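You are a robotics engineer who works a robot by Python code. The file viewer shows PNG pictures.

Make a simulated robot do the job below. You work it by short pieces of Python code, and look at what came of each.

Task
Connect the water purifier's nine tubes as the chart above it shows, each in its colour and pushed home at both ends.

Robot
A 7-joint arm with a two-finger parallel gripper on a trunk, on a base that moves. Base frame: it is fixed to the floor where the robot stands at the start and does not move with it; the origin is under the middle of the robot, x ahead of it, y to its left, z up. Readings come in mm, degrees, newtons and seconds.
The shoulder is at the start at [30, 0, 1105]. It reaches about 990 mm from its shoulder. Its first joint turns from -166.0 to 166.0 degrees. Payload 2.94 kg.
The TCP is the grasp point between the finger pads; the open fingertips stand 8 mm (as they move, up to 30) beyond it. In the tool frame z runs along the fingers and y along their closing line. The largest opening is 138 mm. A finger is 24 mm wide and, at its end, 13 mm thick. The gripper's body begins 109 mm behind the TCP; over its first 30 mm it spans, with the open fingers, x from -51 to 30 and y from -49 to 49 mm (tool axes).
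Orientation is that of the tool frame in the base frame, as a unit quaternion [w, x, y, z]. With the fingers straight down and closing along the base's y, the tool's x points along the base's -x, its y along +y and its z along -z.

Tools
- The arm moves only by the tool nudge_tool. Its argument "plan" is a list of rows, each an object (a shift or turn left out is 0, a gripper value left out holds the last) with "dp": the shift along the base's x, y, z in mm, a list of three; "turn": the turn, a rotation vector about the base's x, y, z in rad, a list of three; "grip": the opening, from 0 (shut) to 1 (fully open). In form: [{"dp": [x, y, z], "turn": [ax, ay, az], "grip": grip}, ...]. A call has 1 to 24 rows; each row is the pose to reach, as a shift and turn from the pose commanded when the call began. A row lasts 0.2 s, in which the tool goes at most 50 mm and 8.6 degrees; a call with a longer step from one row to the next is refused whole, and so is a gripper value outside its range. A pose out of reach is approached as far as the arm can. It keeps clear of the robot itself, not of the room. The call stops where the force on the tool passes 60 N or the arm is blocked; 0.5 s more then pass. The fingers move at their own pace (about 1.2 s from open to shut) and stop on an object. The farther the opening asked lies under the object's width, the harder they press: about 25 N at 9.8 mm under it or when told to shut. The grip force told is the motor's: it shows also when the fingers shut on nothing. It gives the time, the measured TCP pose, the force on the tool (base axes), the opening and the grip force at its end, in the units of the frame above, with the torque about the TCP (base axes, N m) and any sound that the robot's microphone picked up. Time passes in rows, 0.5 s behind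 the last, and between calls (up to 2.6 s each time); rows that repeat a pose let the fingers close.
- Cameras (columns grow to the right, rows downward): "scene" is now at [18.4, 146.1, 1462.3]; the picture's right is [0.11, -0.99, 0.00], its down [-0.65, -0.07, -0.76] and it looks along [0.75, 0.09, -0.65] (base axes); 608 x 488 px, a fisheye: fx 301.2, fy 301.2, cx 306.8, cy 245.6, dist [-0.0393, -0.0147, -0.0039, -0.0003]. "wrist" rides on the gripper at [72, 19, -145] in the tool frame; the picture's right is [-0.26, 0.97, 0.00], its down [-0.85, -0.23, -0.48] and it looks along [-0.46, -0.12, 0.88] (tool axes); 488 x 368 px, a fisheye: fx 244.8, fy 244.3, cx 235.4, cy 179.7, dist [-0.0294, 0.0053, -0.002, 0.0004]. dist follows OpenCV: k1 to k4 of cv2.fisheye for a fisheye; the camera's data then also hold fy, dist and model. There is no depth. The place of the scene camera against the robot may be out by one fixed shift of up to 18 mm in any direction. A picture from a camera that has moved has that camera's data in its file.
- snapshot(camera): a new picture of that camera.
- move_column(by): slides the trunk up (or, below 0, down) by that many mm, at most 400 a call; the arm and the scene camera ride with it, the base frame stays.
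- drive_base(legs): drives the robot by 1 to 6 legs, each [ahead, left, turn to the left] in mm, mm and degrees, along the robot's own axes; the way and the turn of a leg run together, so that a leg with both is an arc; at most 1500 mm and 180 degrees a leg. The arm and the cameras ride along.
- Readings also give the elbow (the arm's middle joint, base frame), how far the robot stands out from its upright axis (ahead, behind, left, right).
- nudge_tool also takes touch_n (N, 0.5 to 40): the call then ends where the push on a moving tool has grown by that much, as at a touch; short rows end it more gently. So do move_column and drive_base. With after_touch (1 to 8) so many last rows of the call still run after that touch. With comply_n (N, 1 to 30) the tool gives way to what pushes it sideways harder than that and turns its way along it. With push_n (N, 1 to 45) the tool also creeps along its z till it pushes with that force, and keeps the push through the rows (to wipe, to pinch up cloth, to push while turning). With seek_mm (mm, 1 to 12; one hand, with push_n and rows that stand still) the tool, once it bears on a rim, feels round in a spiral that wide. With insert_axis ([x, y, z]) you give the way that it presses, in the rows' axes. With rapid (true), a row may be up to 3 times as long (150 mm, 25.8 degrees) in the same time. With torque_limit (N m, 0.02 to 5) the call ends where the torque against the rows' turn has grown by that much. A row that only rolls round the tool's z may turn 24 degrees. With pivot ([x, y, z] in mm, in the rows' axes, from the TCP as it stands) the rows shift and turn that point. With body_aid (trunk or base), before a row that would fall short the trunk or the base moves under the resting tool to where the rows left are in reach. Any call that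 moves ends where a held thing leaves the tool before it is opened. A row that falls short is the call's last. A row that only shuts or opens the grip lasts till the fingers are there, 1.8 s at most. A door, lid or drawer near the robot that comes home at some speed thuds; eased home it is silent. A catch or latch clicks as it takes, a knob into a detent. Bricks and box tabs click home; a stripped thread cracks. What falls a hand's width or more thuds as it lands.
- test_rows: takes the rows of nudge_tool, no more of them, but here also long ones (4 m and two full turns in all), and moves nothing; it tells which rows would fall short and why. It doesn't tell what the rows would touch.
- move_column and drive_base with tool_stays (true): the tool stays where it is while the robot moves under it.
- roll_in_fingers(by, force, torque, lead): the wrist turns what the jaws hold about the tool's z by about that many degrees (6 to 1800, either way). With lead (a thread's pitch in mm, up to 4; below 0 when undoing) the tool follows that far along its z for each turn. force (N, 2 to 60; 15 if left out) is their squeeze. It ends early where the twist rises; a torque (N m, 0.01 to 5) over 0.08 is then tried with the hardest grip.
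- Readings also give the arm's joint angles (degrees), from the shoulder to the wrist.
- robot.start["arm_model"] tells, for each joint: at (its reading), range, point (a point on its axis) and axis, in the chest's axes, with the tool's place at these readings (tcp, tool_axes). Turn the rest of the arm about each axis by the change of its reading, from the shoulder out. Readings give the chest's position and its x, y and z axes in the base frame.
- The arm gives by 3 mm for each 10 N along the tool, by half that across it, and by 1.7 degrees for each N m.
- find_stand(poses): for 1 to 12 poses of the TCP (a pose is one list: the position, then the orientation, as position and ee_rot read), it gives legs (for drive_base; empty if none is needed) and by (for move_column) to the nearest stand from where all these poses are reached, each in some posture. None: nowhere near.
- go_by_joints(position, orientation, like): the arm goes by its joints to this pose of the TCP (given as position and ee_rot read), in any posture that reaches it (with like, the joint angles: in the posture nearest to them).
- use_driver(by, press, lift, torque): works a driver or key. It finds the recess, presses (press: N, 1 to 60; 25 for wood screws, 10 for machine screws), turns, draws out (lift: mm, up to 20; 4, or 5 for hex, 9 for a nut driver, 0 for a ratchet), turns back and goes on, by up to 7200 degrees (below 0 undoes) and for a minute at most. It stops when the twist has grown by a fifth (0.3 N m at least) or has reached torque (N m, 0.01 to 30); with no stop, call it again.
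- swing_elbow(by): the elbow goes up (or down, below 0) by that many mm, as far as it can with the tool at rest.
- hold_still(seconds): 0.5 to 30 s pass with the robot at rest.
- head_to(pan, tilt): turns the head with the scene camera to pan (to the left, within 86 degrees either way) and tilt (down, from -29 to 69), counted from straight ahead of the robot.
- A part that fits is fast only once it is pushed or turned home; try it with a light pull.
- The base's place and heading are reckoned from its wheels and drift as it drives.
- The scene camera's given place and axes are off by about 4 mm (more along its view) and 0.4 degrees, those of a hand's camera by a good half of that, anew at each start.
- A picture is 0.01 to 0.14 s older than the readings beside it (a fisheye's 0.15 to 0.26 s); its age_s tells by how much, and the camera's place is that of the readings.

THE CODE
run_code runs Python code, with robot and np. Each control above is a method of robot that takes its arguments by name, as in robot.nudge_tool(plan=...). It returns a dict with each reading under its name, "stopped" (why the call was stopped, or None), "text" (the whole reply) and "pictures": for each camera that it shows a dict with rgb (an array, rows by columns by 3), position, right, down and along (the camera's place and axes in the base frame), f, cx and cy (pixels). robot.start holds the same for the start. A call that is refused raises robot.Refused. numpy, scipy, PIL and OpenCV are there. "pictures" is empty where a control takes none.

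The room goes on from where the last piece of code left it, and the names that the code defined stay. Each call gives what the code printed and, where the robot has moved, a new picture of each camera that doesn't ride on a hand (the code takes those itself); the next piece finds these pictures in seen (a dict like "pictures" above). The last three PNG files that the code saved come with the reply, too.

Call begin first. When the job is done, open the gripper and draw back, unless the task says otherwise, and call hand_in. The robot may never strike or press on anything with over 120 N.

Request:
begin()

```text
The code runs in /workdir/runs/start0.
clock: 0.0
position: [291.4, 318.5, 1317.5]
ee_rot: [0.0, -0.001, 1.0, 0.0]
force: [-0.7, 0.7, -0.1]
torque: [0.01, 0.01, -0.02]
finger_gap: 137.9
gripper_force: 0.2
joint angles: [-51.2, 8.5, -0.5, 64.8, 0.1, 106.7, 50.7]
elbow: [86.3, 68.1, 1455.9]
trunk travel left (down, up): [-325.0, 129.0]
robot x, y, heading: [-0.9, 1.3, 0.1]
stands out: [342.0, 283.0, 413.0, 283.0]
chest position: [0.2, 1.1, 1106.1]
chest axes: [[1.0, 0.0, 0.0], [0.0, 1.0, 0.0], [0.0, 0.0, 1.0]]
head pan, tilt: [6.5, 40.8]
at 0 s; pictures: scene
```

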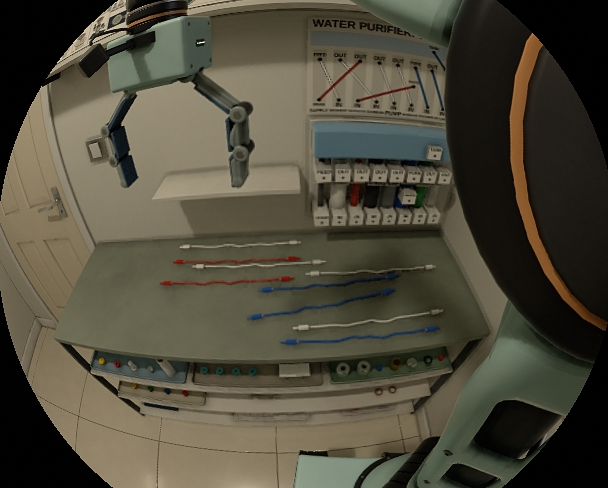

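```python
import json, time
s=robot.start
for k,v in s.items():
    if k!='pictures': print(k, v)
for k,p in s['pictures'].items():
    print(k,{a:b for a,b in p.items() if a!='rgb'})
print([m for m in dir(robot) if not m.startswith('_')])
from PIL import Image
r=robot.snapshot(camera='wrist')
print(r['text'])
Image.fromarray(r['pictures']['wrist']['rgb']).resize((976,736),Image.LANCZOS).save('w.png')
Image.fromarray(s['pictures']['scene']['rgb']).resize((1824,1464),Image.LANCZOS).save('s.png')
```

```text
stopped None
text clock: 0.0
position: [291.4, 318.5, 1317.5]
ee_rot: [0.0, -0.001, 1.0, 0.0]
force: [-0.7, 0.7, -0.1]
torque: [0.01, 0.01, -0.02]
finger_gap: 137.9
gripper_force: 0.2
joint angles: [-51.2, 8.5, -0.5, 64.8, 0.1, 106.7, 50.7]
elbow: [86.3, 68.1, 1455.9]
trunk travel left (down, up): [-325.0, 129.0]
robot x, y, heading: [-0.9, 1.3, 0.1]
stands out: [342.0, 283.0, 413.0, 283.0]
chest position: [0.2, 1.1, 1106.1]
chest axes: [[1.0, 0.0, 0.0], [0.0, 1.0, 0.0], [0.0, 0.0, 1.0]]
head pan, tilt: [6.5, 40.8]
clock 0.0
position [291.4, 318.5, 1317.5]
ee_rot [0.0, -0.001, 1.0, 0.0]
force [-0.7, 0.7, -0.1]
torque [0.01, 0.01, -0.02]
finger_gap 137.9
gripper_force 0.2
joint angles [-51.2, 8.5, -0.5, 64.8, 0.1, 106.7, 50.7]
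elbow [86.3, 68.1, 1455.9]
trunk travel left (down, up) [-325.0, 129.0]
robot x, y, heading [-0.9, 1.3, 0.1]
stands out [342.0, 283.0, 413.0, 283.0]
chest position [0.2, 1.1, 1106.1]
chest axes [[1.0, 0.0, 0.0], [0.0, 1.0, 0.0], [0.0, 0.0, 1.0]]
head pan, tilt [6.5, 40.8]
arm_model {'at': [-51.16, 8.53, -0.52, 64.81, 0.07, 106.66, 50.65], 'range': [[-164.0, 164.0], [-84.0, 118.0], [-147.0, 147.0], [2.0, 147.0], [-164.0, 164.0], [-115.0, 115.0], [-172.0, 172.0]], 'point': [[30.0, 0.0, -140.0], [30.0, 0.0, 0.0], [40.1, 12.5, 106.8], [84.9, 67.8, 350.9], [146.7, 143.2, 415.8], [291.2, 319.6, 484.0], [291.2, 319.6, 414.0]], 'axis': [[0.0, 0.0, -1.0], [-0.7789, 0.6271, 0.0], [0.093, 0.1156, 0.9889], [-0.7733, 0.634, -0.0013], [0.6071, 0.7411, 0.2866], [-0.7736, 0.6337, -0.0001], [0.0001, -0.0001, -1.0]], 'slides': [False, False, False, False, False, False, False], 'tcp': [291.2, 319.6, 212.0], 'tool_axes': [[-1.0, -0.0004, -0.0001], [-0.0004, 1.0, -0.0001], [0.0001, -0.0001, -1.0]]}
scene {'position': array([  18.4,  146.1, 1462.3]), 'right': array([ 0.1128, -0.9936,  0.    ]), 'down': array([-0.6494, -0.0737, -0.7568]), 'along': array([ 0.752 ,  0.0854, -0.6536]), 'f': 301.2, 'cx': 306.8, 'cy': 245.6, 'fy': 301.2, 'dist': array([-0.0393, -0.0147, -0.0039, -0.0003]), 'model': 'fisheye', 'age_s': 0.182}
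wrist {'position': array([ 219.2,  338.3, 1461.6]), 'right': array([ 2.616e-01,  9.652e-01, -2.000e-04]), 'down': array([ 0.849 , -0.2301,  0.4756]), 'along': array([ 0.4589, -0.1246, -0.8797]), 'f': 244.8, 'cx': 235.4, 'cy': 179.7, 'fy': 244.3, 'dist': array([-0.0294,  0.0053, -0.002 ,  0.0004]), 'model': 'fisheye', 'age_s': 0.219}
['Refused', 'start']
taken
at 0 s; pictures: w.png, s.png
```

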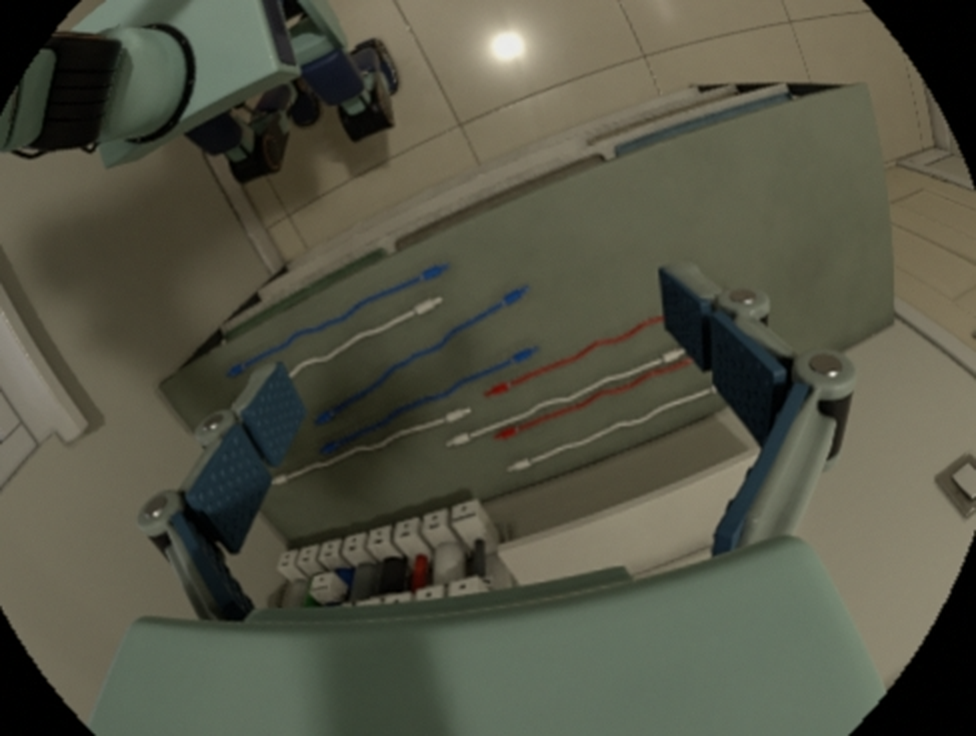

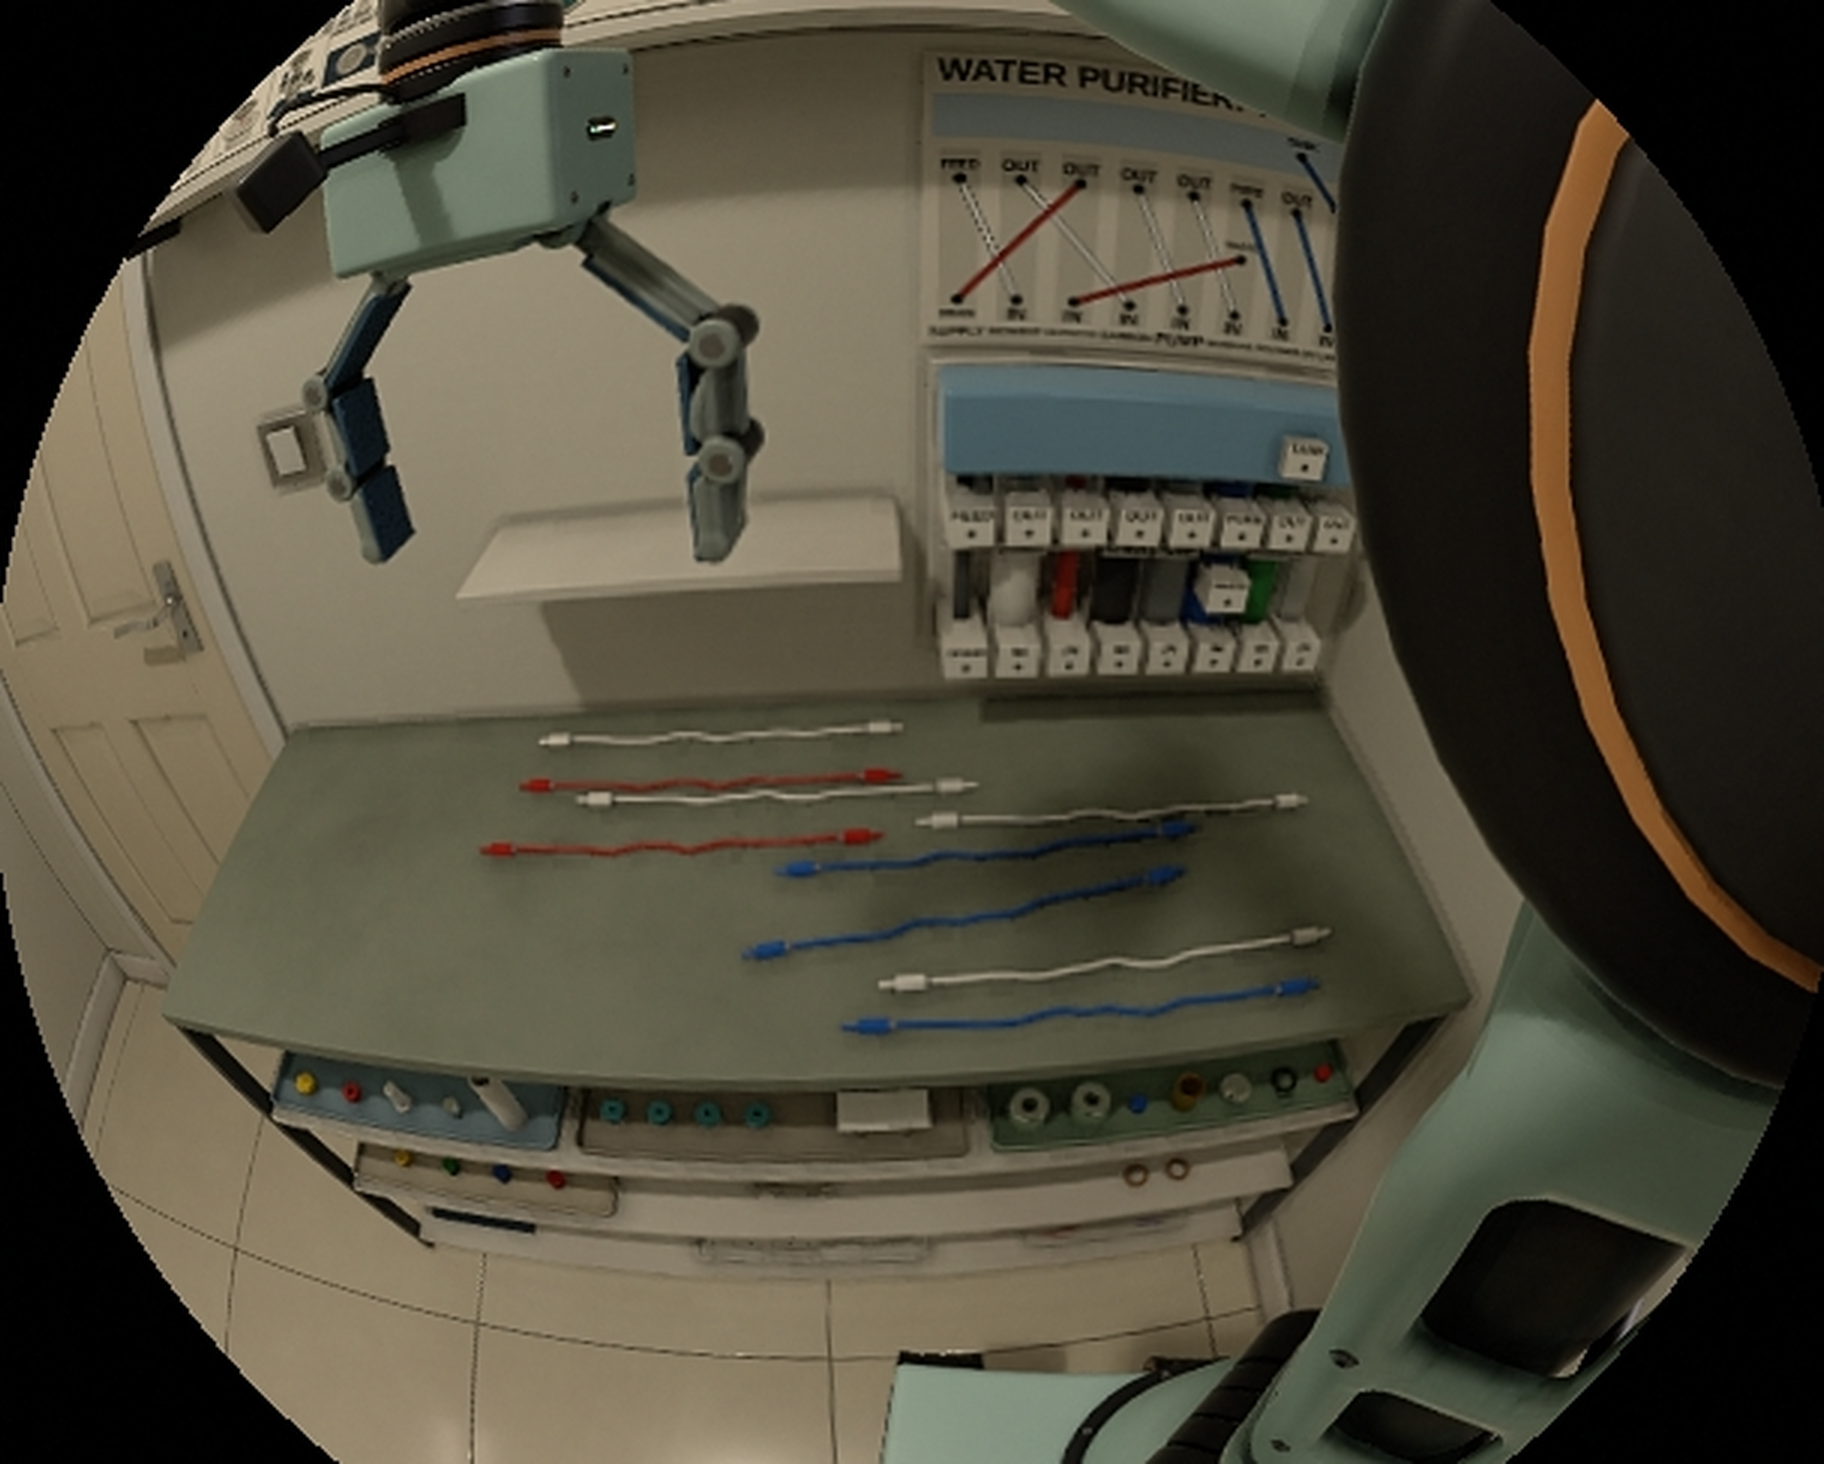

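```python
src = r'''
import numpy as np, cv2, time, pickle
from PIL import Image, ImageDraw
from scipy.spatial.transform import Rotation as Rot
np.set_printoptions(precision=2, suppress=True, linewidth=160)
def A(*x): return np.array(x,float)
def unit(v):
    v=np.asarray(v,float); return v/np.linalg.norm(v)
def q2R(q): return Rot.from_quat([q[1],q[2],q[3],q[0]]).as_matrix()
def R2q(R):
    x=Rot.from_matrix(R).as_quat(); return [float(x[3]),float(x[0]),float(x[1]),float(x[2])]
def rv(v): return Rot.from_rotvec(v).as_matrix()
def Rz(d): return rv([0,0,np.radians(d)])
def Ry(d): return rv([0,np.radians(d),0])
def Rx(d): return rv([np.radians(d),0,0])
def camR(p):
    M=np.stack([p['right'],p['down'],p['along']],1).astype(float)
    u,s,vt=np.linalg.svd(M); return u@vt
def projc(p,X):
    X=np.asarray(X,float)
    r=np.hypot(X[...,0],X[...,1]); th=np.arctan2(r,X[...,2]); k=p['dist']
    td=th*(1+k[0]*th**2+k[1]*th**4+k[2]*th**6+k[3]*th**8)
    s=td/np.maximum(r,1e-9)
    return np.stack([p['f']*X[...,0]*s+p['cx'],p['fy']*X[...,1]*s+p['cy']],-1)
def proj(p,P):
    return projc(p,(np.asarray(P,float)-p['position'])@camR(p))
def rayc(p,uv):
    uv=np.asarray(uv,float)
    x=(uv[...,0]-p['cx'])/p['f']; y=(uv[...,1]-p['cy'])/p['fy']; td=np.hypot(x,y); k=p['dist']
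    th=td.copy()
    for i in range(20):
        f=th*(1+k[0]*th**2+k[1]*th**4+k[2]*th**6+k[3]*th**8)-td
        d=1+3*k[0]*th**2+5*k[1]*th**4+7*k[2]*th**6+9*k[3]*th**8
        th=th-f/d
    s=np.sin(th)/np.maximum(td,1e-9)
    return np.stack([x*s,y*s,np.cos(th)],-1)
def ray(p,uv): return rayc(p,uv)@camR(p).T
def hit(p,uv,ax,val):
    d=ray(p,uv); t=(val-p['position'][ax])/d[...,ax]
    return p['position']+d*np.asarray(t)[...,None]
def tri(obs):
    M=np.zeros((3,3)); b=np.zeros(3)
    for p,uv in obs:
        d=ray(p,uv); Q=np.eye(3)-np.outer(d,d); M+=Q; b+=Q@p['position']
    X=np.linalg.solve(M,b)
    return X,[float(np.linalg.norm(proj(p,X)-np.asarray(uv))) for p,uv in obs]
def plane_img(p,o,u,v,ur,vr,s,gain=1.0):
    us=np.arange(0,int(abs(ur[1]-ur[0])*s))/s*np.sign(ur[1]-ur[0])+ur[0]
    vs=np.arange(0,int(abs(vr[1]-vr[0])*s))/s*np.sign(vr[1]-vr[0])+vr[0]
    U,V=np.meshgrid(us,vs)
    P=np.asarray(o,float)+U[...,None]*np.asarray(u,float)+V[...,None]*np.asarray(v,float)
    m=proj(p,P).astype(np.float32)
    im=cv2.remap(p['rgb'],m[...,0],m[...,1],cv2.INTER_CUBIC)
    return np.clip(im*gain,0,255).astype(np.uint8)
def ticks(im,ur,vr,s,step,grid=False):
    I=Image.fromarray(im); d=ImageDraw.Draw(I,'RGBA')
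    for a in np.arange(np.ceil(min(ur)/step)*step,max(ur),step):
        x=abs(a-ur[0])*s; d.line([x,0,x,I.size[1] if grid else 8],fill=(255,255,0,70 if grid else 255)); d.text((x+2,8),'%g'%a,fill=(255,255,0))
    for a in np.arange(np.ceil(min(vr)/step)*step,max(vr),step):
        y=abs(a-vr[0])*s; d.line([0,y,I.size[0] if grid else 8,y],fill=(255,255,0,70 if grid else 255)); d.text((10,y-4),'%g'%a,fill=(255,255,0))
    return I
def wallview(p,x,yr,zr,s,step=50,gain=1.0,grid=False):
    return ticks(plane_img(p,[x,0,0],[0,1,0],[0,0,1],yr,zr,s,gain),yr,zr,s,step,grid)
def topview(p,z,yr,xr,s,step=50,gain=1.0,grid=False):
    return ticks(plane_img(p,[0,0,z],[0,1,0],[1,0,0],yr,xr,s,gain),yr,xr,s,step,grid)
def crop(p,box,k,gain=1.0,step=20,marks=None):
    x0,y0,x1,y1=[int(b) for b in box]
    U,V=np.meshgrid(np.arange((x1-x0)*k)/k+x0,np.arange((y1-y0)*k)/k+y0)
    im=cv2.remap(p['rgb'],U.astype(np.float32),V.astype(np.float32),cv2.INTER_CUBIC)
    I=ticks(np.clip(im*gain,0,255).astype(np.uint8),(x0,x1),(y0,y1),k,step)
    if marks is not None:
        d=ImageDraw.Draw(I)
        for m in marks:
            x=(m[0]-x0)*k;y=(m[1]-y0)*k
            d.line([x-5,y,x+5,y],fill=(0,255,0)); d.line([x,y-5,x,y+5],fill=(0,255,0))
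    return I
def big(p,k=2,gain=1.0,marks=None):
    h,w=p['rgb'].shape[:2]; return crop(p,(0,0,w,h),k,gain,50,marks)
def hcat(ims):
    W=sum(i.size[0] for i in ims);H=max(i.size[1] for i in ims);O=Image.new('RGB',(W,H));x=0
    for i in ims: O.paste(i,(x,0)); x+=i.size[0]
    return O
def vcat(ims):
    W=max(i.size[0] for i in ims);H=sum(i.size[1] for i in ims);O=Image.new('RGB',(W,H));y=0
    for i in ims: O.paste(i,(0,y)); y+=i.size[1]
    return O
'''
open('lib.py','w').write(src); exec(src)
s0=robot.start['pictures']['scene']; w0=r['pictures']['wrist']
for name,a,b in [('blue near L',(870/3,1026/3),(433/2,272/2)),('white near L',(908/3,983/3),(425/2,306/2)),('blue mid L',(768/3,950/3),(513/2,296/2)),('white far R',(880/3,727/3),(521/2,465/2)),('red R',(858/3,836/3),(498/2,390/2)),('drain',(966/3,667/3),(466/2,511/2)),('lastIN',(1299/3,660/3),(288/2,559/2)),('corner',(163/3,1015/3),(866/2,84/2)),('cornerR',(1470/3,998/3),(160/2,385/2)),('back L',(292/3,728/3),(893/2,323/2))]:
    print(name,tri([(s0,a),(w0,b)]))
```

```text
blue near L (array([413.37, 231.32, 791.77]), [1.5427729743056808, 1.395413736346124])
white near L (array([460.44, 204.66, 793.95]), [1.3558992149088653, 1.226626741752285])
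blue mid L (array([476.27, 333.79, 799.45]), [1.5492555292447725, 1.4740536891055935])
white far R (array([783.93, 277.19, 809.46]), [0.6713677783333728, 0.6405308828318262])
red R (array([623.85, 274.84, 803.04]), [1.3062801949693366, 1.2389961767695268])
drain (array([766.52, 182.71, 913.71]), [0.6873008648948858, 0.6523331153327301])
lastIN (array([ 833.1 , -190.24,  911.89]), [0.4900587237430859, 0.4139199204988228])
corner (array([ 230.58, 1065.77,  757.03]), [0.8787592813311542, 0.9042140797126795])
cornerR (array([ 478.52, -369.62,  763.15]), [0.04142969007380295, 0.03153199840909228])
back L (array([ 704.1 , 1109.65,  799.33]), [1.824342033319862, 1.9427007060515296])
at 0 s; pictures: none, as the robot has not moved
```

```python
src2 = r'''
AM=robot.start['arm_model']
def fk(q,chest=None,full=False):
    R=np.eye(3); t=np.zeros(3); pts=[]; axs=[]
    for i in range(7):
        p=np.array(AM['point'][i]); a=unit(AM['axis'][i])
        pts.append(R@p+t); axs.append(R@a)
        Ri=rv(a*np.radians(q[i]-AM['at'][i]))
        t=R@(p-Ri@p)+t; R=R@Ri
    P=R@np.array(AM['tcp'])+t; Rt=R@np.array(AM['tool_axes']).T
    if chest is None: chest=(np.array(ST['chest position']),np.array(ST['chest axes']).T)
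    c,Rc=chest
    P=Rc@P+c; Rt=Rc@Rt
    if full: return P,Rt,[Rc@x+c for x in pts],[Rc@x for x in axs]
    return P,Rt
def upd(r):
    global ST
    if 'position' in r and 'ee_rot' in r: ST=r
    return r
def pos(): return np.array(ST['position'],float)
def ori(): return q2R(ST['ee_rot'])
def brief(r=None):
    r=r or ST
    extra=[l for l in r['text'].split('\n') if l.split(':')[0] not in ('clock','position','ee_rot','force','torque','finger_gap','gripper_force','joint angles','elbow','trunk travel left (down, up)','robot x, y, heading','stands out','chest position','chest axes','head pan, tilt')]
    print('t',r.get('clock'),'P',r['position'],'F',r['force'],'T',r['torque'],'gap',r['finger_gap'],'gf',r['gripper_force'],'q',r['joint angles'],'stop',r['stopped'],extra)
def rows_to(P0,R0,P1,R1,step=45,ang=8,grip=None,hold=0,ease=False):
    d=np.asarray(P1,float)-P0; w=Rot.from_matrix(R1@R0.T).as_rotvec()
    n=max(1,int(np.ceil(max(np.linalg.norm(d)/step,np.degrees(np.linalg.norm(w))/ang))))
    rows=[]
    for i in range(1,n+1):
        f=i/n
        row={'dp':(d*f).tolist(),'turn':(w*f).tolist()}
        if grip is not None: row['grip']=float(grip)
        rows.append(row)
    rows+= [dict(rows[-1]) for _ in range(hold)]
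    return rows
def snap(c='wrist'):
    return robot.snapshot(camera=c)['pictures'][c]
'''
open('lib2.py','w').write(src2); exec(src2)
ST=robot.start
print(fk(ST['joint angles']))
YAW=10
def toolR(yaw,tilt):
    # camera behind/below; tool z tilted from straight down toward heading yaw
    return Rz(yaw)@Ry(-tilt)@np.diag([-1.,1,-1])
print(toolR(0,60))
rows=rows_to(pos(),ori(),A(560,40,1330),toolR(10,60),hold=1)
print(len(rows)); print(robot.test_rows(plan=rows)['text'])
```

```text
(array([ 290.79,  320.84, 1318.37]), array([[-1., -0., -0.],
       [-0.,  1.,  0.],
       [ 0.,  0., -1.]]))
[[-0.5   0.    0.87]
 [ 0.    1.    0.  ]
 [-0.87  0.   -0.5 ]]
10
every row is in reach
at 0 s; pictures: scene
```

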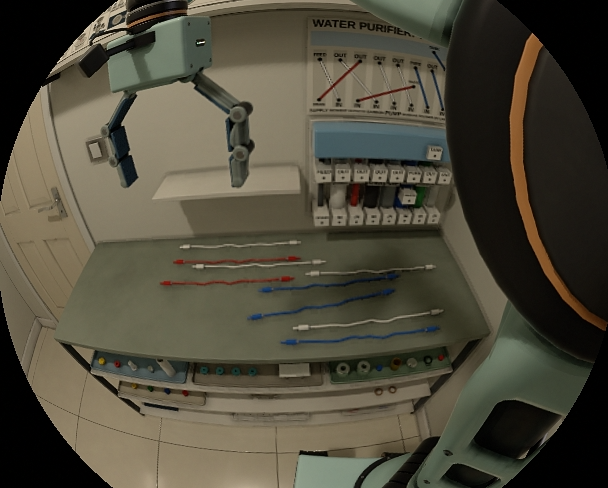

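```python
ims=[]
for pan,tilt in [(10,0),(-50,30),(70,25)]:
    r=upd(robot.head_to(pan=pan,tilt=tilt))
    p=r['pictures'].get('scene') or snap('scene')
    ims.append(Image.fromarray(p['rgb']))
    if tilt==0: sUp=p
hcat(ims).save('a.png')
r=upd(robot.head_to(pan=0,tilt=25)); brief()
```

```text
t 7.4 P [291.4, 318.5, 1317.5] F [0.6, 0.4, 0.6] T [-0.02, 0.01, -0.01] gap 137.9 gf 0.0 q [-51.2, 8.5, -0.5, 64.8, 0.1, 106.7, 50.7] stop None []
at 7 s; pictures: scene, a.png
```

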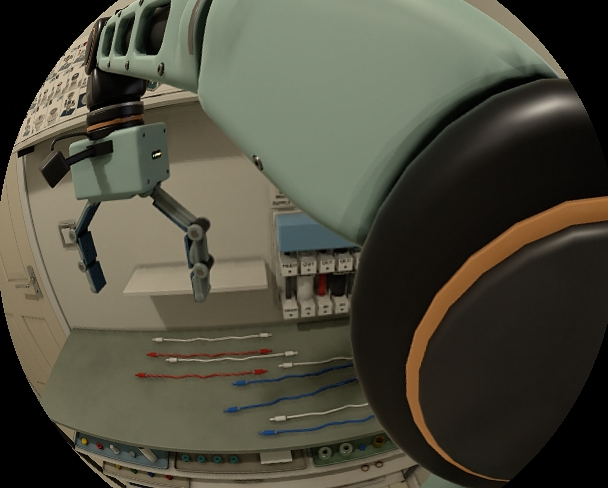

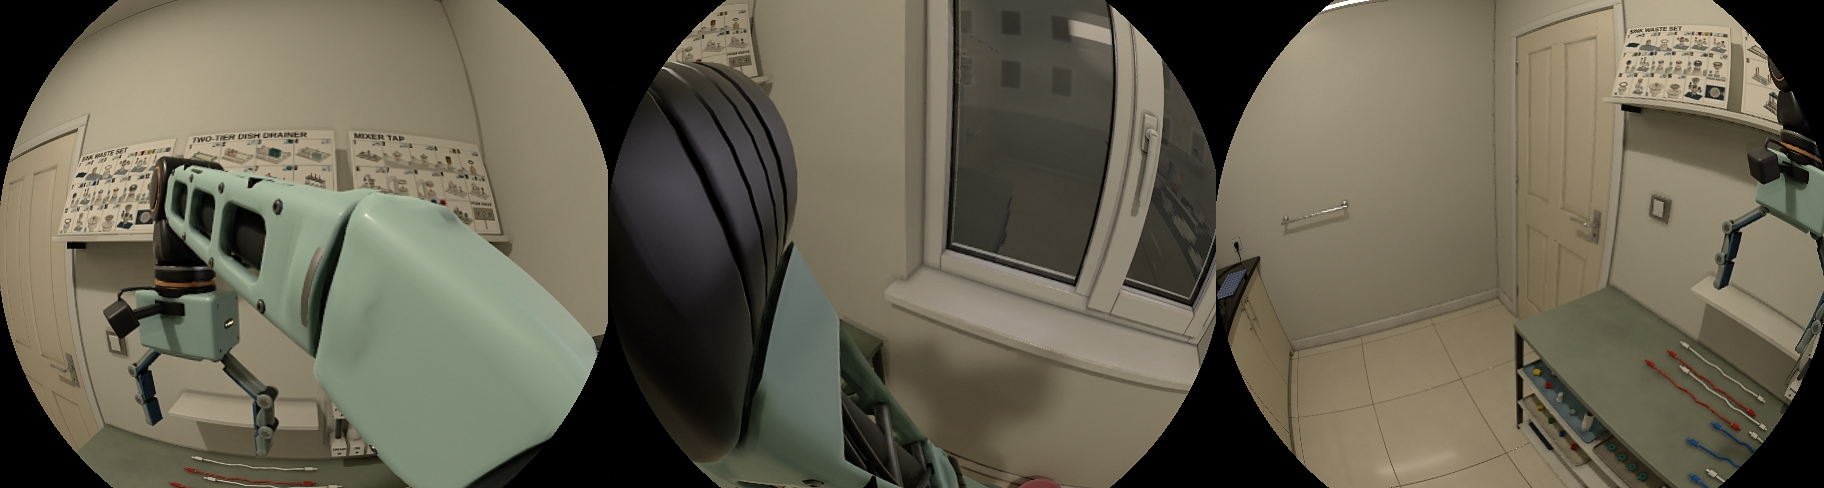

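```python
src3=r'''
def go(P,R=None,grip=None,step=45,ang=8,hold=1,quiet=False,**kw):
    R=ori() if R is None else R
    P=pos() if P is None else np.asarray(P,float)
    for it in range(4):
        rows=rows_to(pos(),ori(),P,R,step,ang,grip,hold)
        last=len(rows)<=24
        r=upd(robot.nudge_tool(plan=rows[:24],**kw))
        if r['stopped'] or last: break
    if not quiet or r['stopped']: brief(r)
    return r
def pinview(p,fwd,up,fov,W=900,H=700,gain=1.0):
    fwd=unit(fwd); rt=unit(np.cross(fwd,up)); dn=np.cross(fwd,rt)
    f=W/2/np.tan(np.radians(fov/2))
    U,V=np.meshgrid(np.arange(W)-W/2,np.arange(H)-H/2)
    D=fwd*f+U[...,None]*rt+V[...,None]*dn
    m=projc(p,D@camR(p)).astype(np.float32)
    return Image.fromarray(np.clip(cv2.remap(p['rgb'],m[...,0],m[...,1],cv2.INTER_CUBIC)*gain,0,255).astype(np.uint8))
'''
open('lib3.py','w').write(src3); exec(src3)
r=go(A(580,-20,1290),toolR(10,60))
w1=r['pictures'].get('wrist') or snap()
print(r['pictures'].keys(), w1['position'],w1['along'])
pinview(w1,Rz(10)@A(1,0,0),A(0,0,1),95,1300,1000,1.3).save('a.png')
r=upd(robot.head_to(pan=0,tilt=35))
```

```text
t 10.0 P [580.6, -20.9, 1289.8] F [0.7, 0.3, -0.9] T [0.04, -0.02, -0.01] gap 137.9 gf 0.0 q [-51.9, -17.0, -50.8, 111.4, 0.0, 20.6, -15.3] stop None ["joints allow a turn about the tool's z of: [210.0, -210.0]"]
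dict_keys([]) [ 417.5  -29.2 1300.1] [ 1.    0.05 -0.04]
at 11 s; pictures: scene, a.png
```

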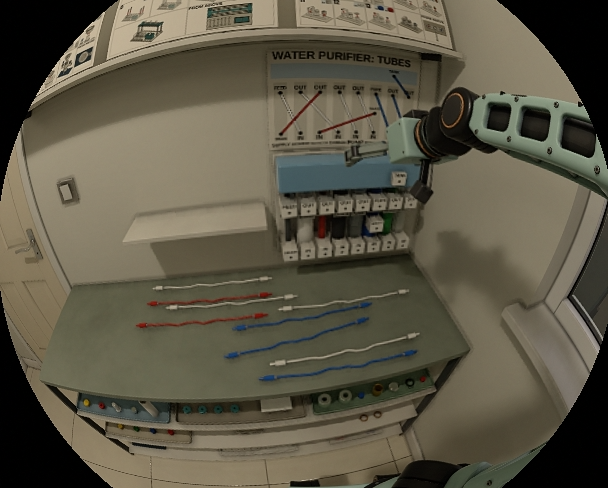

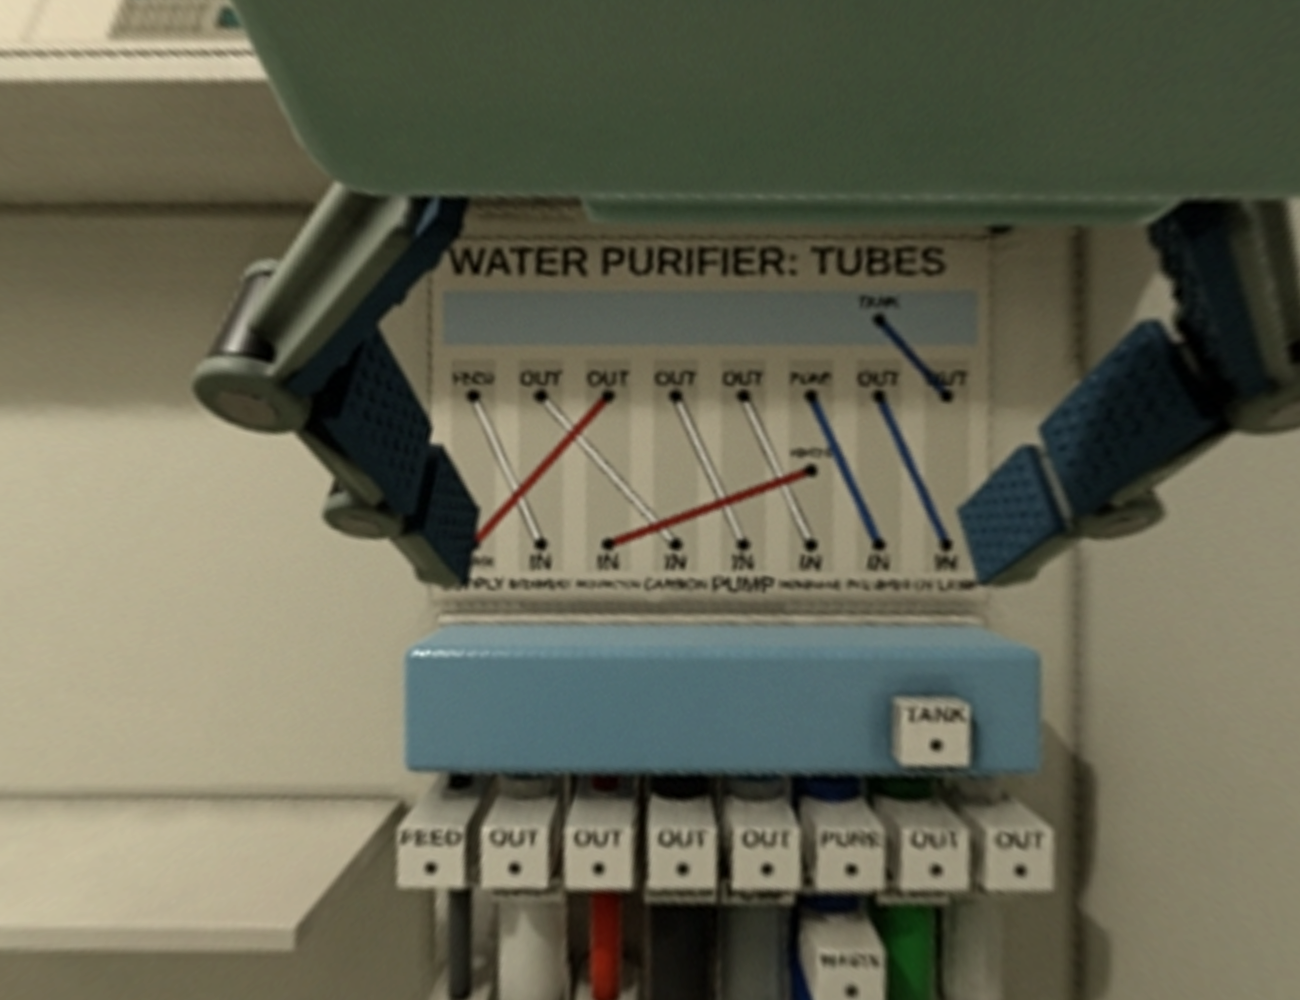

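```python
print(ST['text'])
sc1=seen['scene']
hcat([crop(sc1,(260,40,440,280),5,1.3)]).save('b.png')
ST0=ST
```

```text
clock: 11.1
position: [580.4, -20.5, 1290.0]
ee_rot: [0.497, -0.078, 0.863, 0.044]
force: [0.0, 0.8, -0.2]
torque: [0.0, 0.02, -0.02]
finger_gap: 137.9
gripper_force: 0.1
joint angles: [-51.8, -17.0, -50.6, 111.4, 0.0, 20.5, -15.2]
elbow: [0.2, -84.0, 1454.5]
trunk travel left (down, up): [-325.0, 129.0]
robot x, y, heading: [-0.9, 1.3, 0.1]
stands out: [607.0, 283.0, 283.0, 283.0]
chest position: [0.2, 1.1, 1106.1]
chest axes: [[1.0, 0.0, 0.0], [0.0, 1.0, 0.0], [0.0, 0.0, 1.0]]
head pan, tilt: [0.0, 34.9]
at 11 s; pictures: b.png
```

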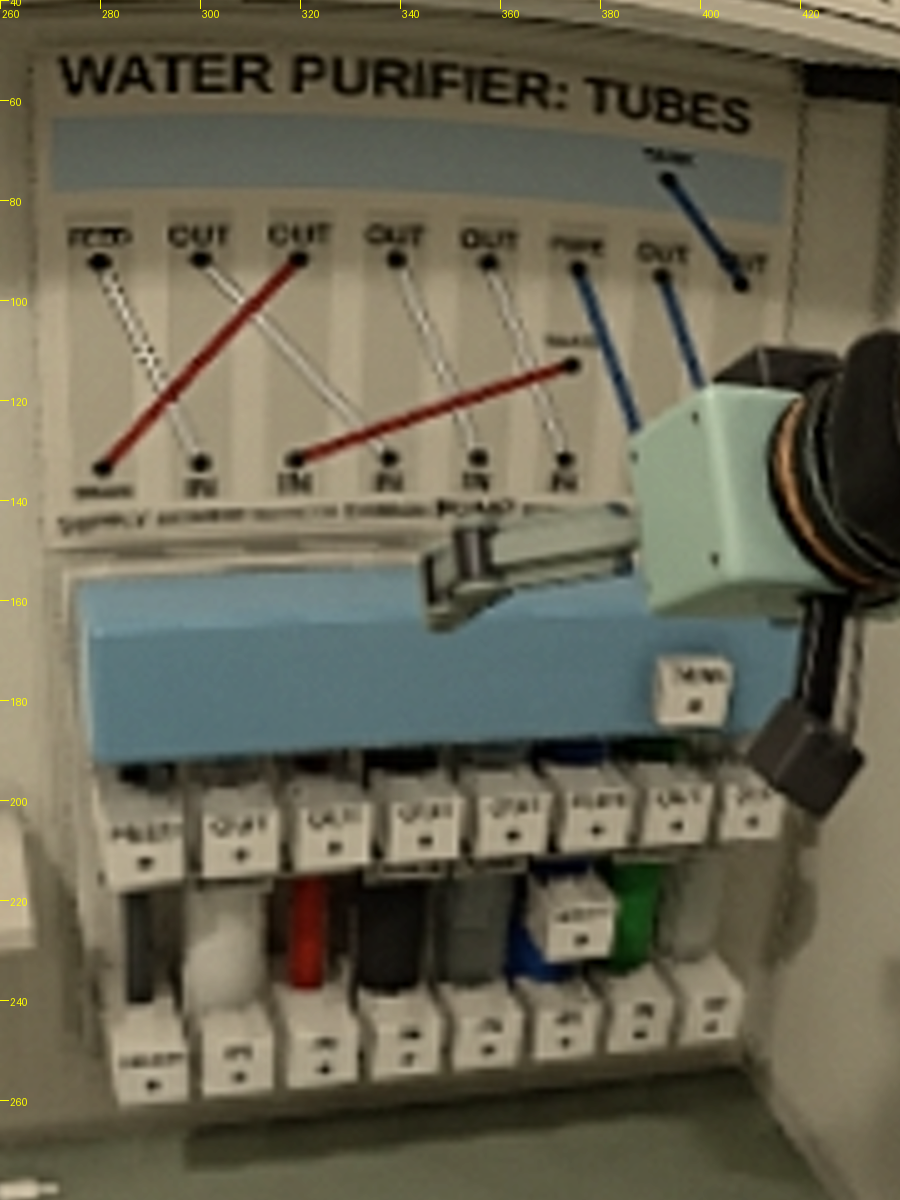

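```python
def Wp(u,v,z): return Rz(10)@A(u,v,z)
views=[]
def keep(tag):
    robot.hold_still(seconds=0.5)
    r=robot.snapshot(camera='wrist'); p=r['pictures']['wrist']; p['tcp']=pos(); p['R']=ori(); p['tag']=tag; p['gap']=ST['finger_gap']
    return p
for (u,v,z,yaw,tilt) in [(660,-260,1120,10,55),(660,-140,1120,10,55),(660,-20,1120,10,55),(660,-20,960,10,50),(660,-140,960,10,50),(660,-260,960,10,50)]:
    go(Wp(u,v,z),toolR(yaw,tilt),hold=2)
    views.append(keep('cal'))
vcat([hcat([Image.fromarray(p['rgb'][::-1,::-1]) for p in views[:3]]),hcat([Image.fromarray(p['rgb'][::-1,::-1]) for p in views[3:]])]).save('a.png')
```

```text
t 12.9 P [693.5, -139.8, 1118.3] F [-0.2, -0.1, 0.7] T [0.03, -0.02, 0.01] gap 137.9 gf 0.0 q [-114.2, -33.4, -120.5, 100.0, -4.5, 11.6, -30.2] stop None ['mean force: [0.63, -0.52, 0.0]', "joints allow a turn about the tool's z of: [250.0, -200.0]"]
t 14.6 P [675.9, -23.1, 1121.6] F [0.2, -0.6, 0.1] T [-0.01, 0.01, 0.0] gap 137.9 gf 0.0 q [-128.9, -20.5, -128.7, 110.1, -0.9, 3.1, -18.6] stop None ['mean force: [0.02, 0.11, 0.21]', "joints allow a turn about the tool's z of: [260.0, -220.0]"]
t 18.0 P [651.5, 92.9, 1119.9] F [0.1, -0.4, -0.6] T [0.05, 0.01, 0.0] gap 137.9 gf 0.1 q [-125.9, -31.6, -101.4, 114.8, -100.6, 27.3, 81.3] stop None ['mean force: [0.24, 0.71, -0.03]', "joints allow a turn about the tool's z of: [110.0, -280.0]"]
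t 19.9 P [654.9, 96.8, 958.9] F [0.7, -0.3, -0.7] T [0.01, 0.03, -0.01] gap 137.9 gf 0.0 q [-136.6, -52.0, -112.7, 117.9, -127.6, 38.2, 96.7] stop None ['mean force: [0.28, 0.24, -0.35]', "joints allow a turn about the tool's z of: [100.0, -310.0]"]
t 21.5 P [675.5, -22.8, 959.9] F [0.9, 0.0, 0.1] T [0.0, 0.01, -0.03] gap 137.9 gf 0.1 q [-124.8, -49.9, -117.5, 113.8, -126.8, 21.7, 87.0] stop None ['mean force: [-0.27, -0.35, 0.12]', "joints allow a turn about the tool's z of: [120.0, -310.0]"]
t 23.3 P [694.0, -142.6, 961.5] F [0.5, -0.4, 0.5] T [0.0, 0.02, 0.02] gap 137.9 gf 0.1 q [-124.7, -45.2, -134.0, 103.4, -117.7, 0.3, 76.2] stop None ['mean force: [0.33, -0.74, -0.05]', "joints allow a turn about the tool's z of: [140.0, -290.0]"]
at 24 s; pictures: scene, a.png
```

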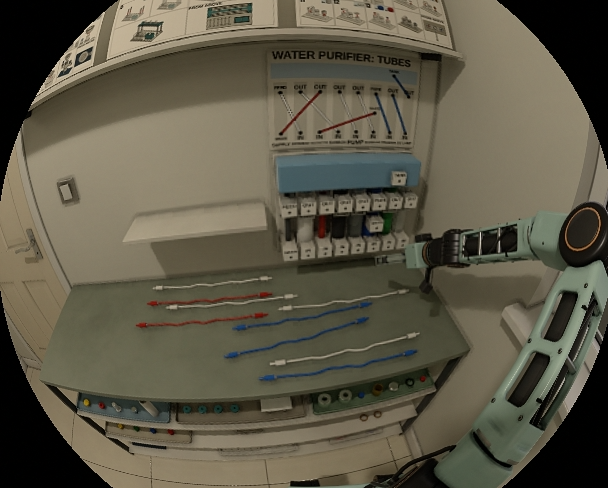

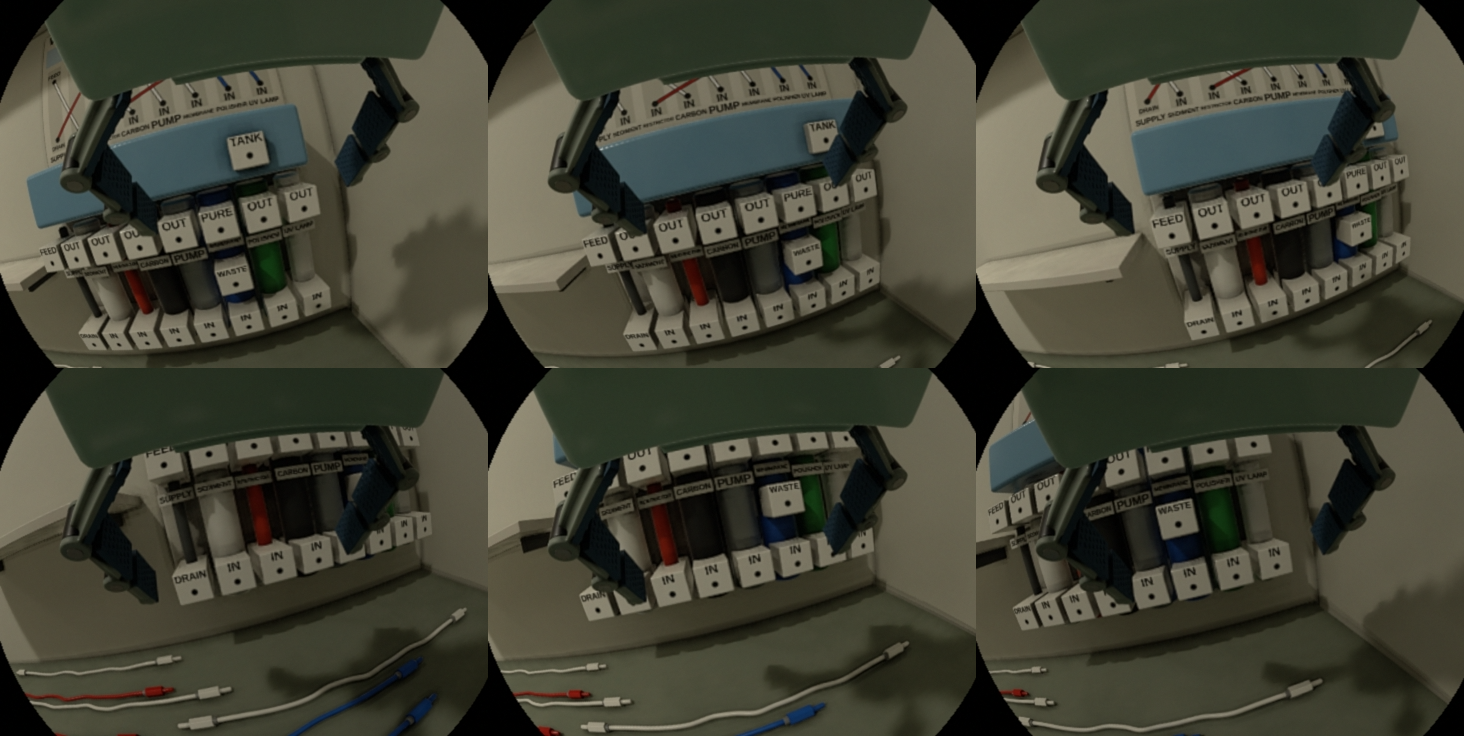

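```python
print(ST['elbow'],ST['stands out'])
from scipy import ndimage as ndi
from scipy.optimize import least_squares
names=['B%d'%i for i in range(1,9)]+['T%d'%i for i in range(1,9)]+['W','K']
wv=[wallview(dict(p,position=Rz(-10)@p['position'],right=Rz(-10)@p['right'],down=Rz(-10)@p['down'],along=Rz(-10)@p['along']),786,(100,-400),(1200,860),1.5,50,1.3,True) for p in views]
vcat([hcat(wv[:2]),hcat(wv[2:4]),hcat(wv[4:])]).save('a.png')
```

```text
[206.3, -211.1, 1343.5] [722.0, 283.0, 283.0, 283.0]
at 24 s; pictures: a.png
```

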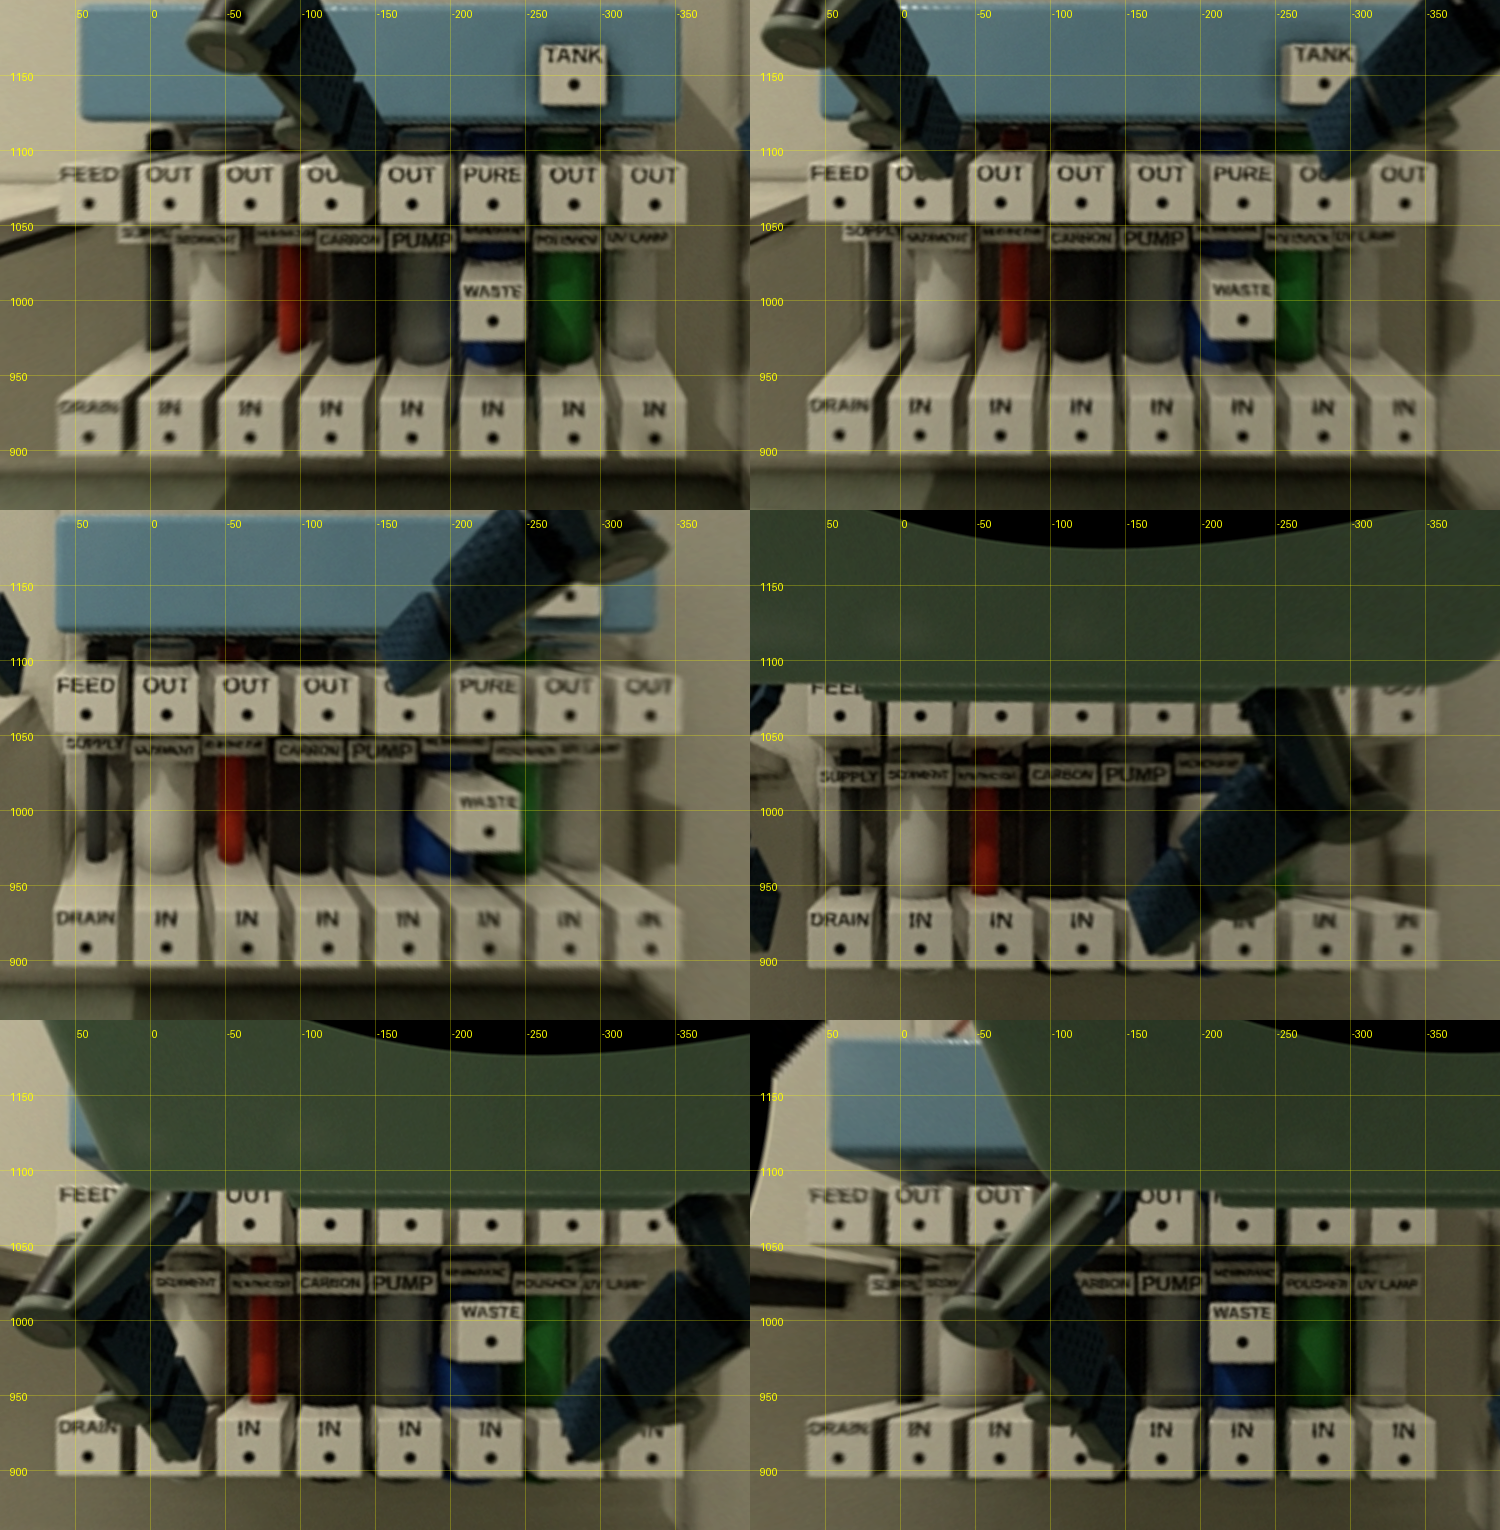

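```python
src4=r'''
from scipy import ndimage as ndi
from scipy.optimize import least_squares
RW=Rz(10)
def toW(p):
    q=dict(p)
    for k in ('position','right','down','along'): q[k]=RW.T@np.asarray(p[k],float)
    return q
def find_hole(pw,P,s=4,half=9):
    im=plane_img(pw,[P[0],0,0],[0,1,0],[0,0,1],(P[1]+half,P[1]-half),(P[2]+half,P[2]-half),s).astype(float).mean(2)
    g=ndi.gaussian_filter(im,s*1.2)
    n=im.shape[0]; Y,X=np.mgrid[:n,:n]
    c=half*s
    gg=np.where(np.hypot(X-c,Y-c)<4.5*s,g,1e9)
    y,x=np.unravel_index(gg.argmin(),gg.shape)
    for it in range(4):
        rr=np.hypot(X-x,Y-y)
        ring=im[(rr>6*s)&(rr<7.5*s)]
        bg=np.median(ring)
        w=np.clip(bg*0.85-im,0,None)*(rr<5.8*s)
        if w.sum()<=0: return None
        x=(w*X).sum()/w.sum(); y=(w*Y).sum()/w.sum()
    if ring.std()>0.13*bg or g.min()>0.6*bg or bg<45: return None
    return A(P[0],P[1]+half-x/s,P[2]+half-y/s)
'''
open('lib4.py','w').write(src4); exec(src4)
port0={}
for i in range(8):
    port0['B%d'%(i+1)]=A(786,41.5-54*i,909); port0['T%d'%(i+1)]=A(786,41.5-54*i,1064)
port0['W']=A(786,41.5-54*5,986.5); port0['K']=A(786,41.5-54*6,1144)
obs=[]
for k,p in enumerate(views):
    pw=toW(p)
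    out=[]
    for n,P in port0.items():
        h=find_hole(pw,P)
        if h is not None:
            obs.append((k,n,proj(pw,h))); out.append('%s %.1f,%.1f'%(n,*(h-P)[1:]))
    print(k,'; '.join(out))
def model(x):
    u0,v0,zb,zt,zw,zk,pitch,yaw=x[:8]
    out={}
    for n in port0:
        i={'W':5,'K':6}.get(n) if n in 'WK' else int(n[1])-1
        z={'B':zb,'T':zt,'W':zw,'K':zk}[n[0]]
        out[n]=A(u0,v0,0)+Rz(yaw)@A(0,-(i-3.5)*pitch,z)
    return out
def adj(pw,m):
    R=camR(pw); q=dict(pw); q['position']=pw['position']+R@m[:3]; R=R@rv(np.radians(m[3:6]))
    q['right'],q['down'],q['along']=R.T
    return q
def res(x):
    M=model(x); cams=[adj(toW(p),x[8:14]) for p in views]
    return np.concatenate([(proj(cams[k],M[n])-uv)/0.3 for k,n,uv in obs]+[x[8:11]/2.0,x[11:14]/0.25])
x0=np.r_[786,41.5-54*3.5,909,1064,986.5,1144,54,0,np.zeros(6)]
sol=least_squares(res,x0,loss='soft_l1'); print(sol.x, np.sqrt(np.mean(sol.fun[:-6]**2))*0.3)
rr=sol.fun[:-6].reshape(-1,2)*0.3
for k in range(len(views)): print(k,rr[[o[0]==k for o in obs]].mean(0),rr[[o[0]==k for o in obs]].std(0))
```

```text
0 B1 -0.3,-0.1; T1 -0.5,0.6; B2 -0.2,-0.2; T2 -0.3,0.5; B3 -0.0,-0.4; T3 -0.1,0.3; B4 0.0,-0.5; T4 -0.1,0.3; B5 0.1,-0.7; T5 0.0,0.2; B6 0.2,-0.8; T6 0.1,0.1; B7 0.2,-0.9; T7 0.1,0.0; B8 0.3,-1.1; T8 0.2,-0.1; W 0.2,-0.3; K 0.0,-0.0
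1 B1 -0.8,1.3; T1 -0.8,1.4; B2 -0.5,1.1; T2 -0.6,1.3; B3 -0.3,0.8; T3 -0.4,1.2; B4 -0.0,0.7; T4 -0.2,1.1; B5 0.1,0.7; T5 -0.1,1.0; B6 0.3,0.3; T6 -0.0,0.9; B7 0.4,0.2; T7 0.0,0.8; B8 0.4,0.1; T8 0.1,0.7; W 0.2,0.6; K -0.1,0.6
2 B1 1.6,-0.6; T1 1.4,0.0; B2 1.8,-0.5; T2 1.6,-0.1; B3 2.1,-1.0; T3 1.9,-0.2; B4 2.1,-0.8; T4 2.1,-0.3; B5 2.4,-1.0; T5 2.3,-0.4; B6 2.4,-1.3; T6 2.6,-0.5; B7 2.7,-1.4; T7 2.7,-0.5; B8 2.6,-1.5; T8 3.1,-0.8; W 2.6,-0.8
3 B1 -1.2,-1.4; T1 -1.2,-0.9; B2 -1.0,-1.5; T2 -0.9,-0.9; B3 -0.8,-1.6; T3 -0.8,-1.0; B4 -0.8,-1.7; T4 -0.7,-0.9; T5 -0.7,-1.0; B6 -0.9,-1.9; B7 -1.0,-2.0; B8 -1.4,-2.0; T8 -1.1,-1.0
4 B1 0.2,0.3; B3 0.8,-0.1; T3 0.5,0.3; B4 1.1,-0.3; T4 0.6,0.1; B5 1.3,-0.6; T5 0.8,-0.0; B6 1.5,-0.8; T6 0.9,-0.2; T7 1.1,-0.4; B8 1.9,-1.2; T8 1.1,-0.6; W 1.2,-0.6
5 B1 -0.1,-0.8; T1 -0.3,-0.0; B2 0.0,-1.0; T2 -0.0,-0.2; B3 0.3,-1.1; T3 0.1,-0.4; B5 0.5,-1.3; T5 0.3,-0.5; B6 0.6,-1.5; T6 0.3,-0.5; B7 0.6,-1.6; T7 0.4,-0.6; B8 0.6,-1.8; T8 0.4,-0.7; W 0.4,-1.0
[ 785.91 -147.58  908.43 1064.72  986.63 1145.15   54.07   -0.23    0.39    1.14   -1.29    0.06   -0.16   -0.06] 0.4828385193869602
0 [0.12 0.03] [0.1  0.07]
1 [ 0.33 -0.63] [0.09 0.11]
2 [-0.48  0.53] [0.14 0.06]
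3 [1.16 0.04] [0.19 0.06]
4 [-0.53 -0.33] [0.09 0.2 ]
5 [-0.14  0.17] [0.05 0.08]
at 24 s; pictures: none, as the robot has not moved
```

```python
PORT=model(sol.x); MOUNT=sol.x[8:14].copy()
for n in PORT: print(n,PORT[n],end='; ')
sc=toW(seen['scene'])
topview(sc,800,(800,-450),(900,350),1.3,50,1.3,True).save('a.png')
vcat([topview(toW(p),800,(250,-420),(760,520),1.6,50,1.4,True) for p in views[3:]]).save('b.png')
```

```text
B1 [786.66  41.67 908.43]; T1 [ 786.66   41.67 1064.72]; B2 [786.44 -12.4  908.43]; T2 [ 786.44  -12.4  1064.72]; B3 [786.23 -66.48 908.43]; T3 [ 786.23  -66.48 1064.72]; B4 [ 786.02 -120.55  908.43]; T4 [ 786.02 -120.55 1064.72]; B5 [ 785.81 -174.62  908.43]; T5 [ 785.81 -174.62 1064.72]; B6 [ 785.59 -228.69  908.43]; T6 [ 785.59 -228.69 1064.72]; B7 [ 785.38 -282.76  908.43]; T7 [ 785.38 -282.76 1064.72]; B8 [ 785.17 -336.83  908.43]; T8 [ 785.17 -336.83 1064.72]; W [ 785.59 -228.69  986.63]; K [ 785.38 -282.76 1145.15];
at 24 s; pictures: a.png, b.png
```

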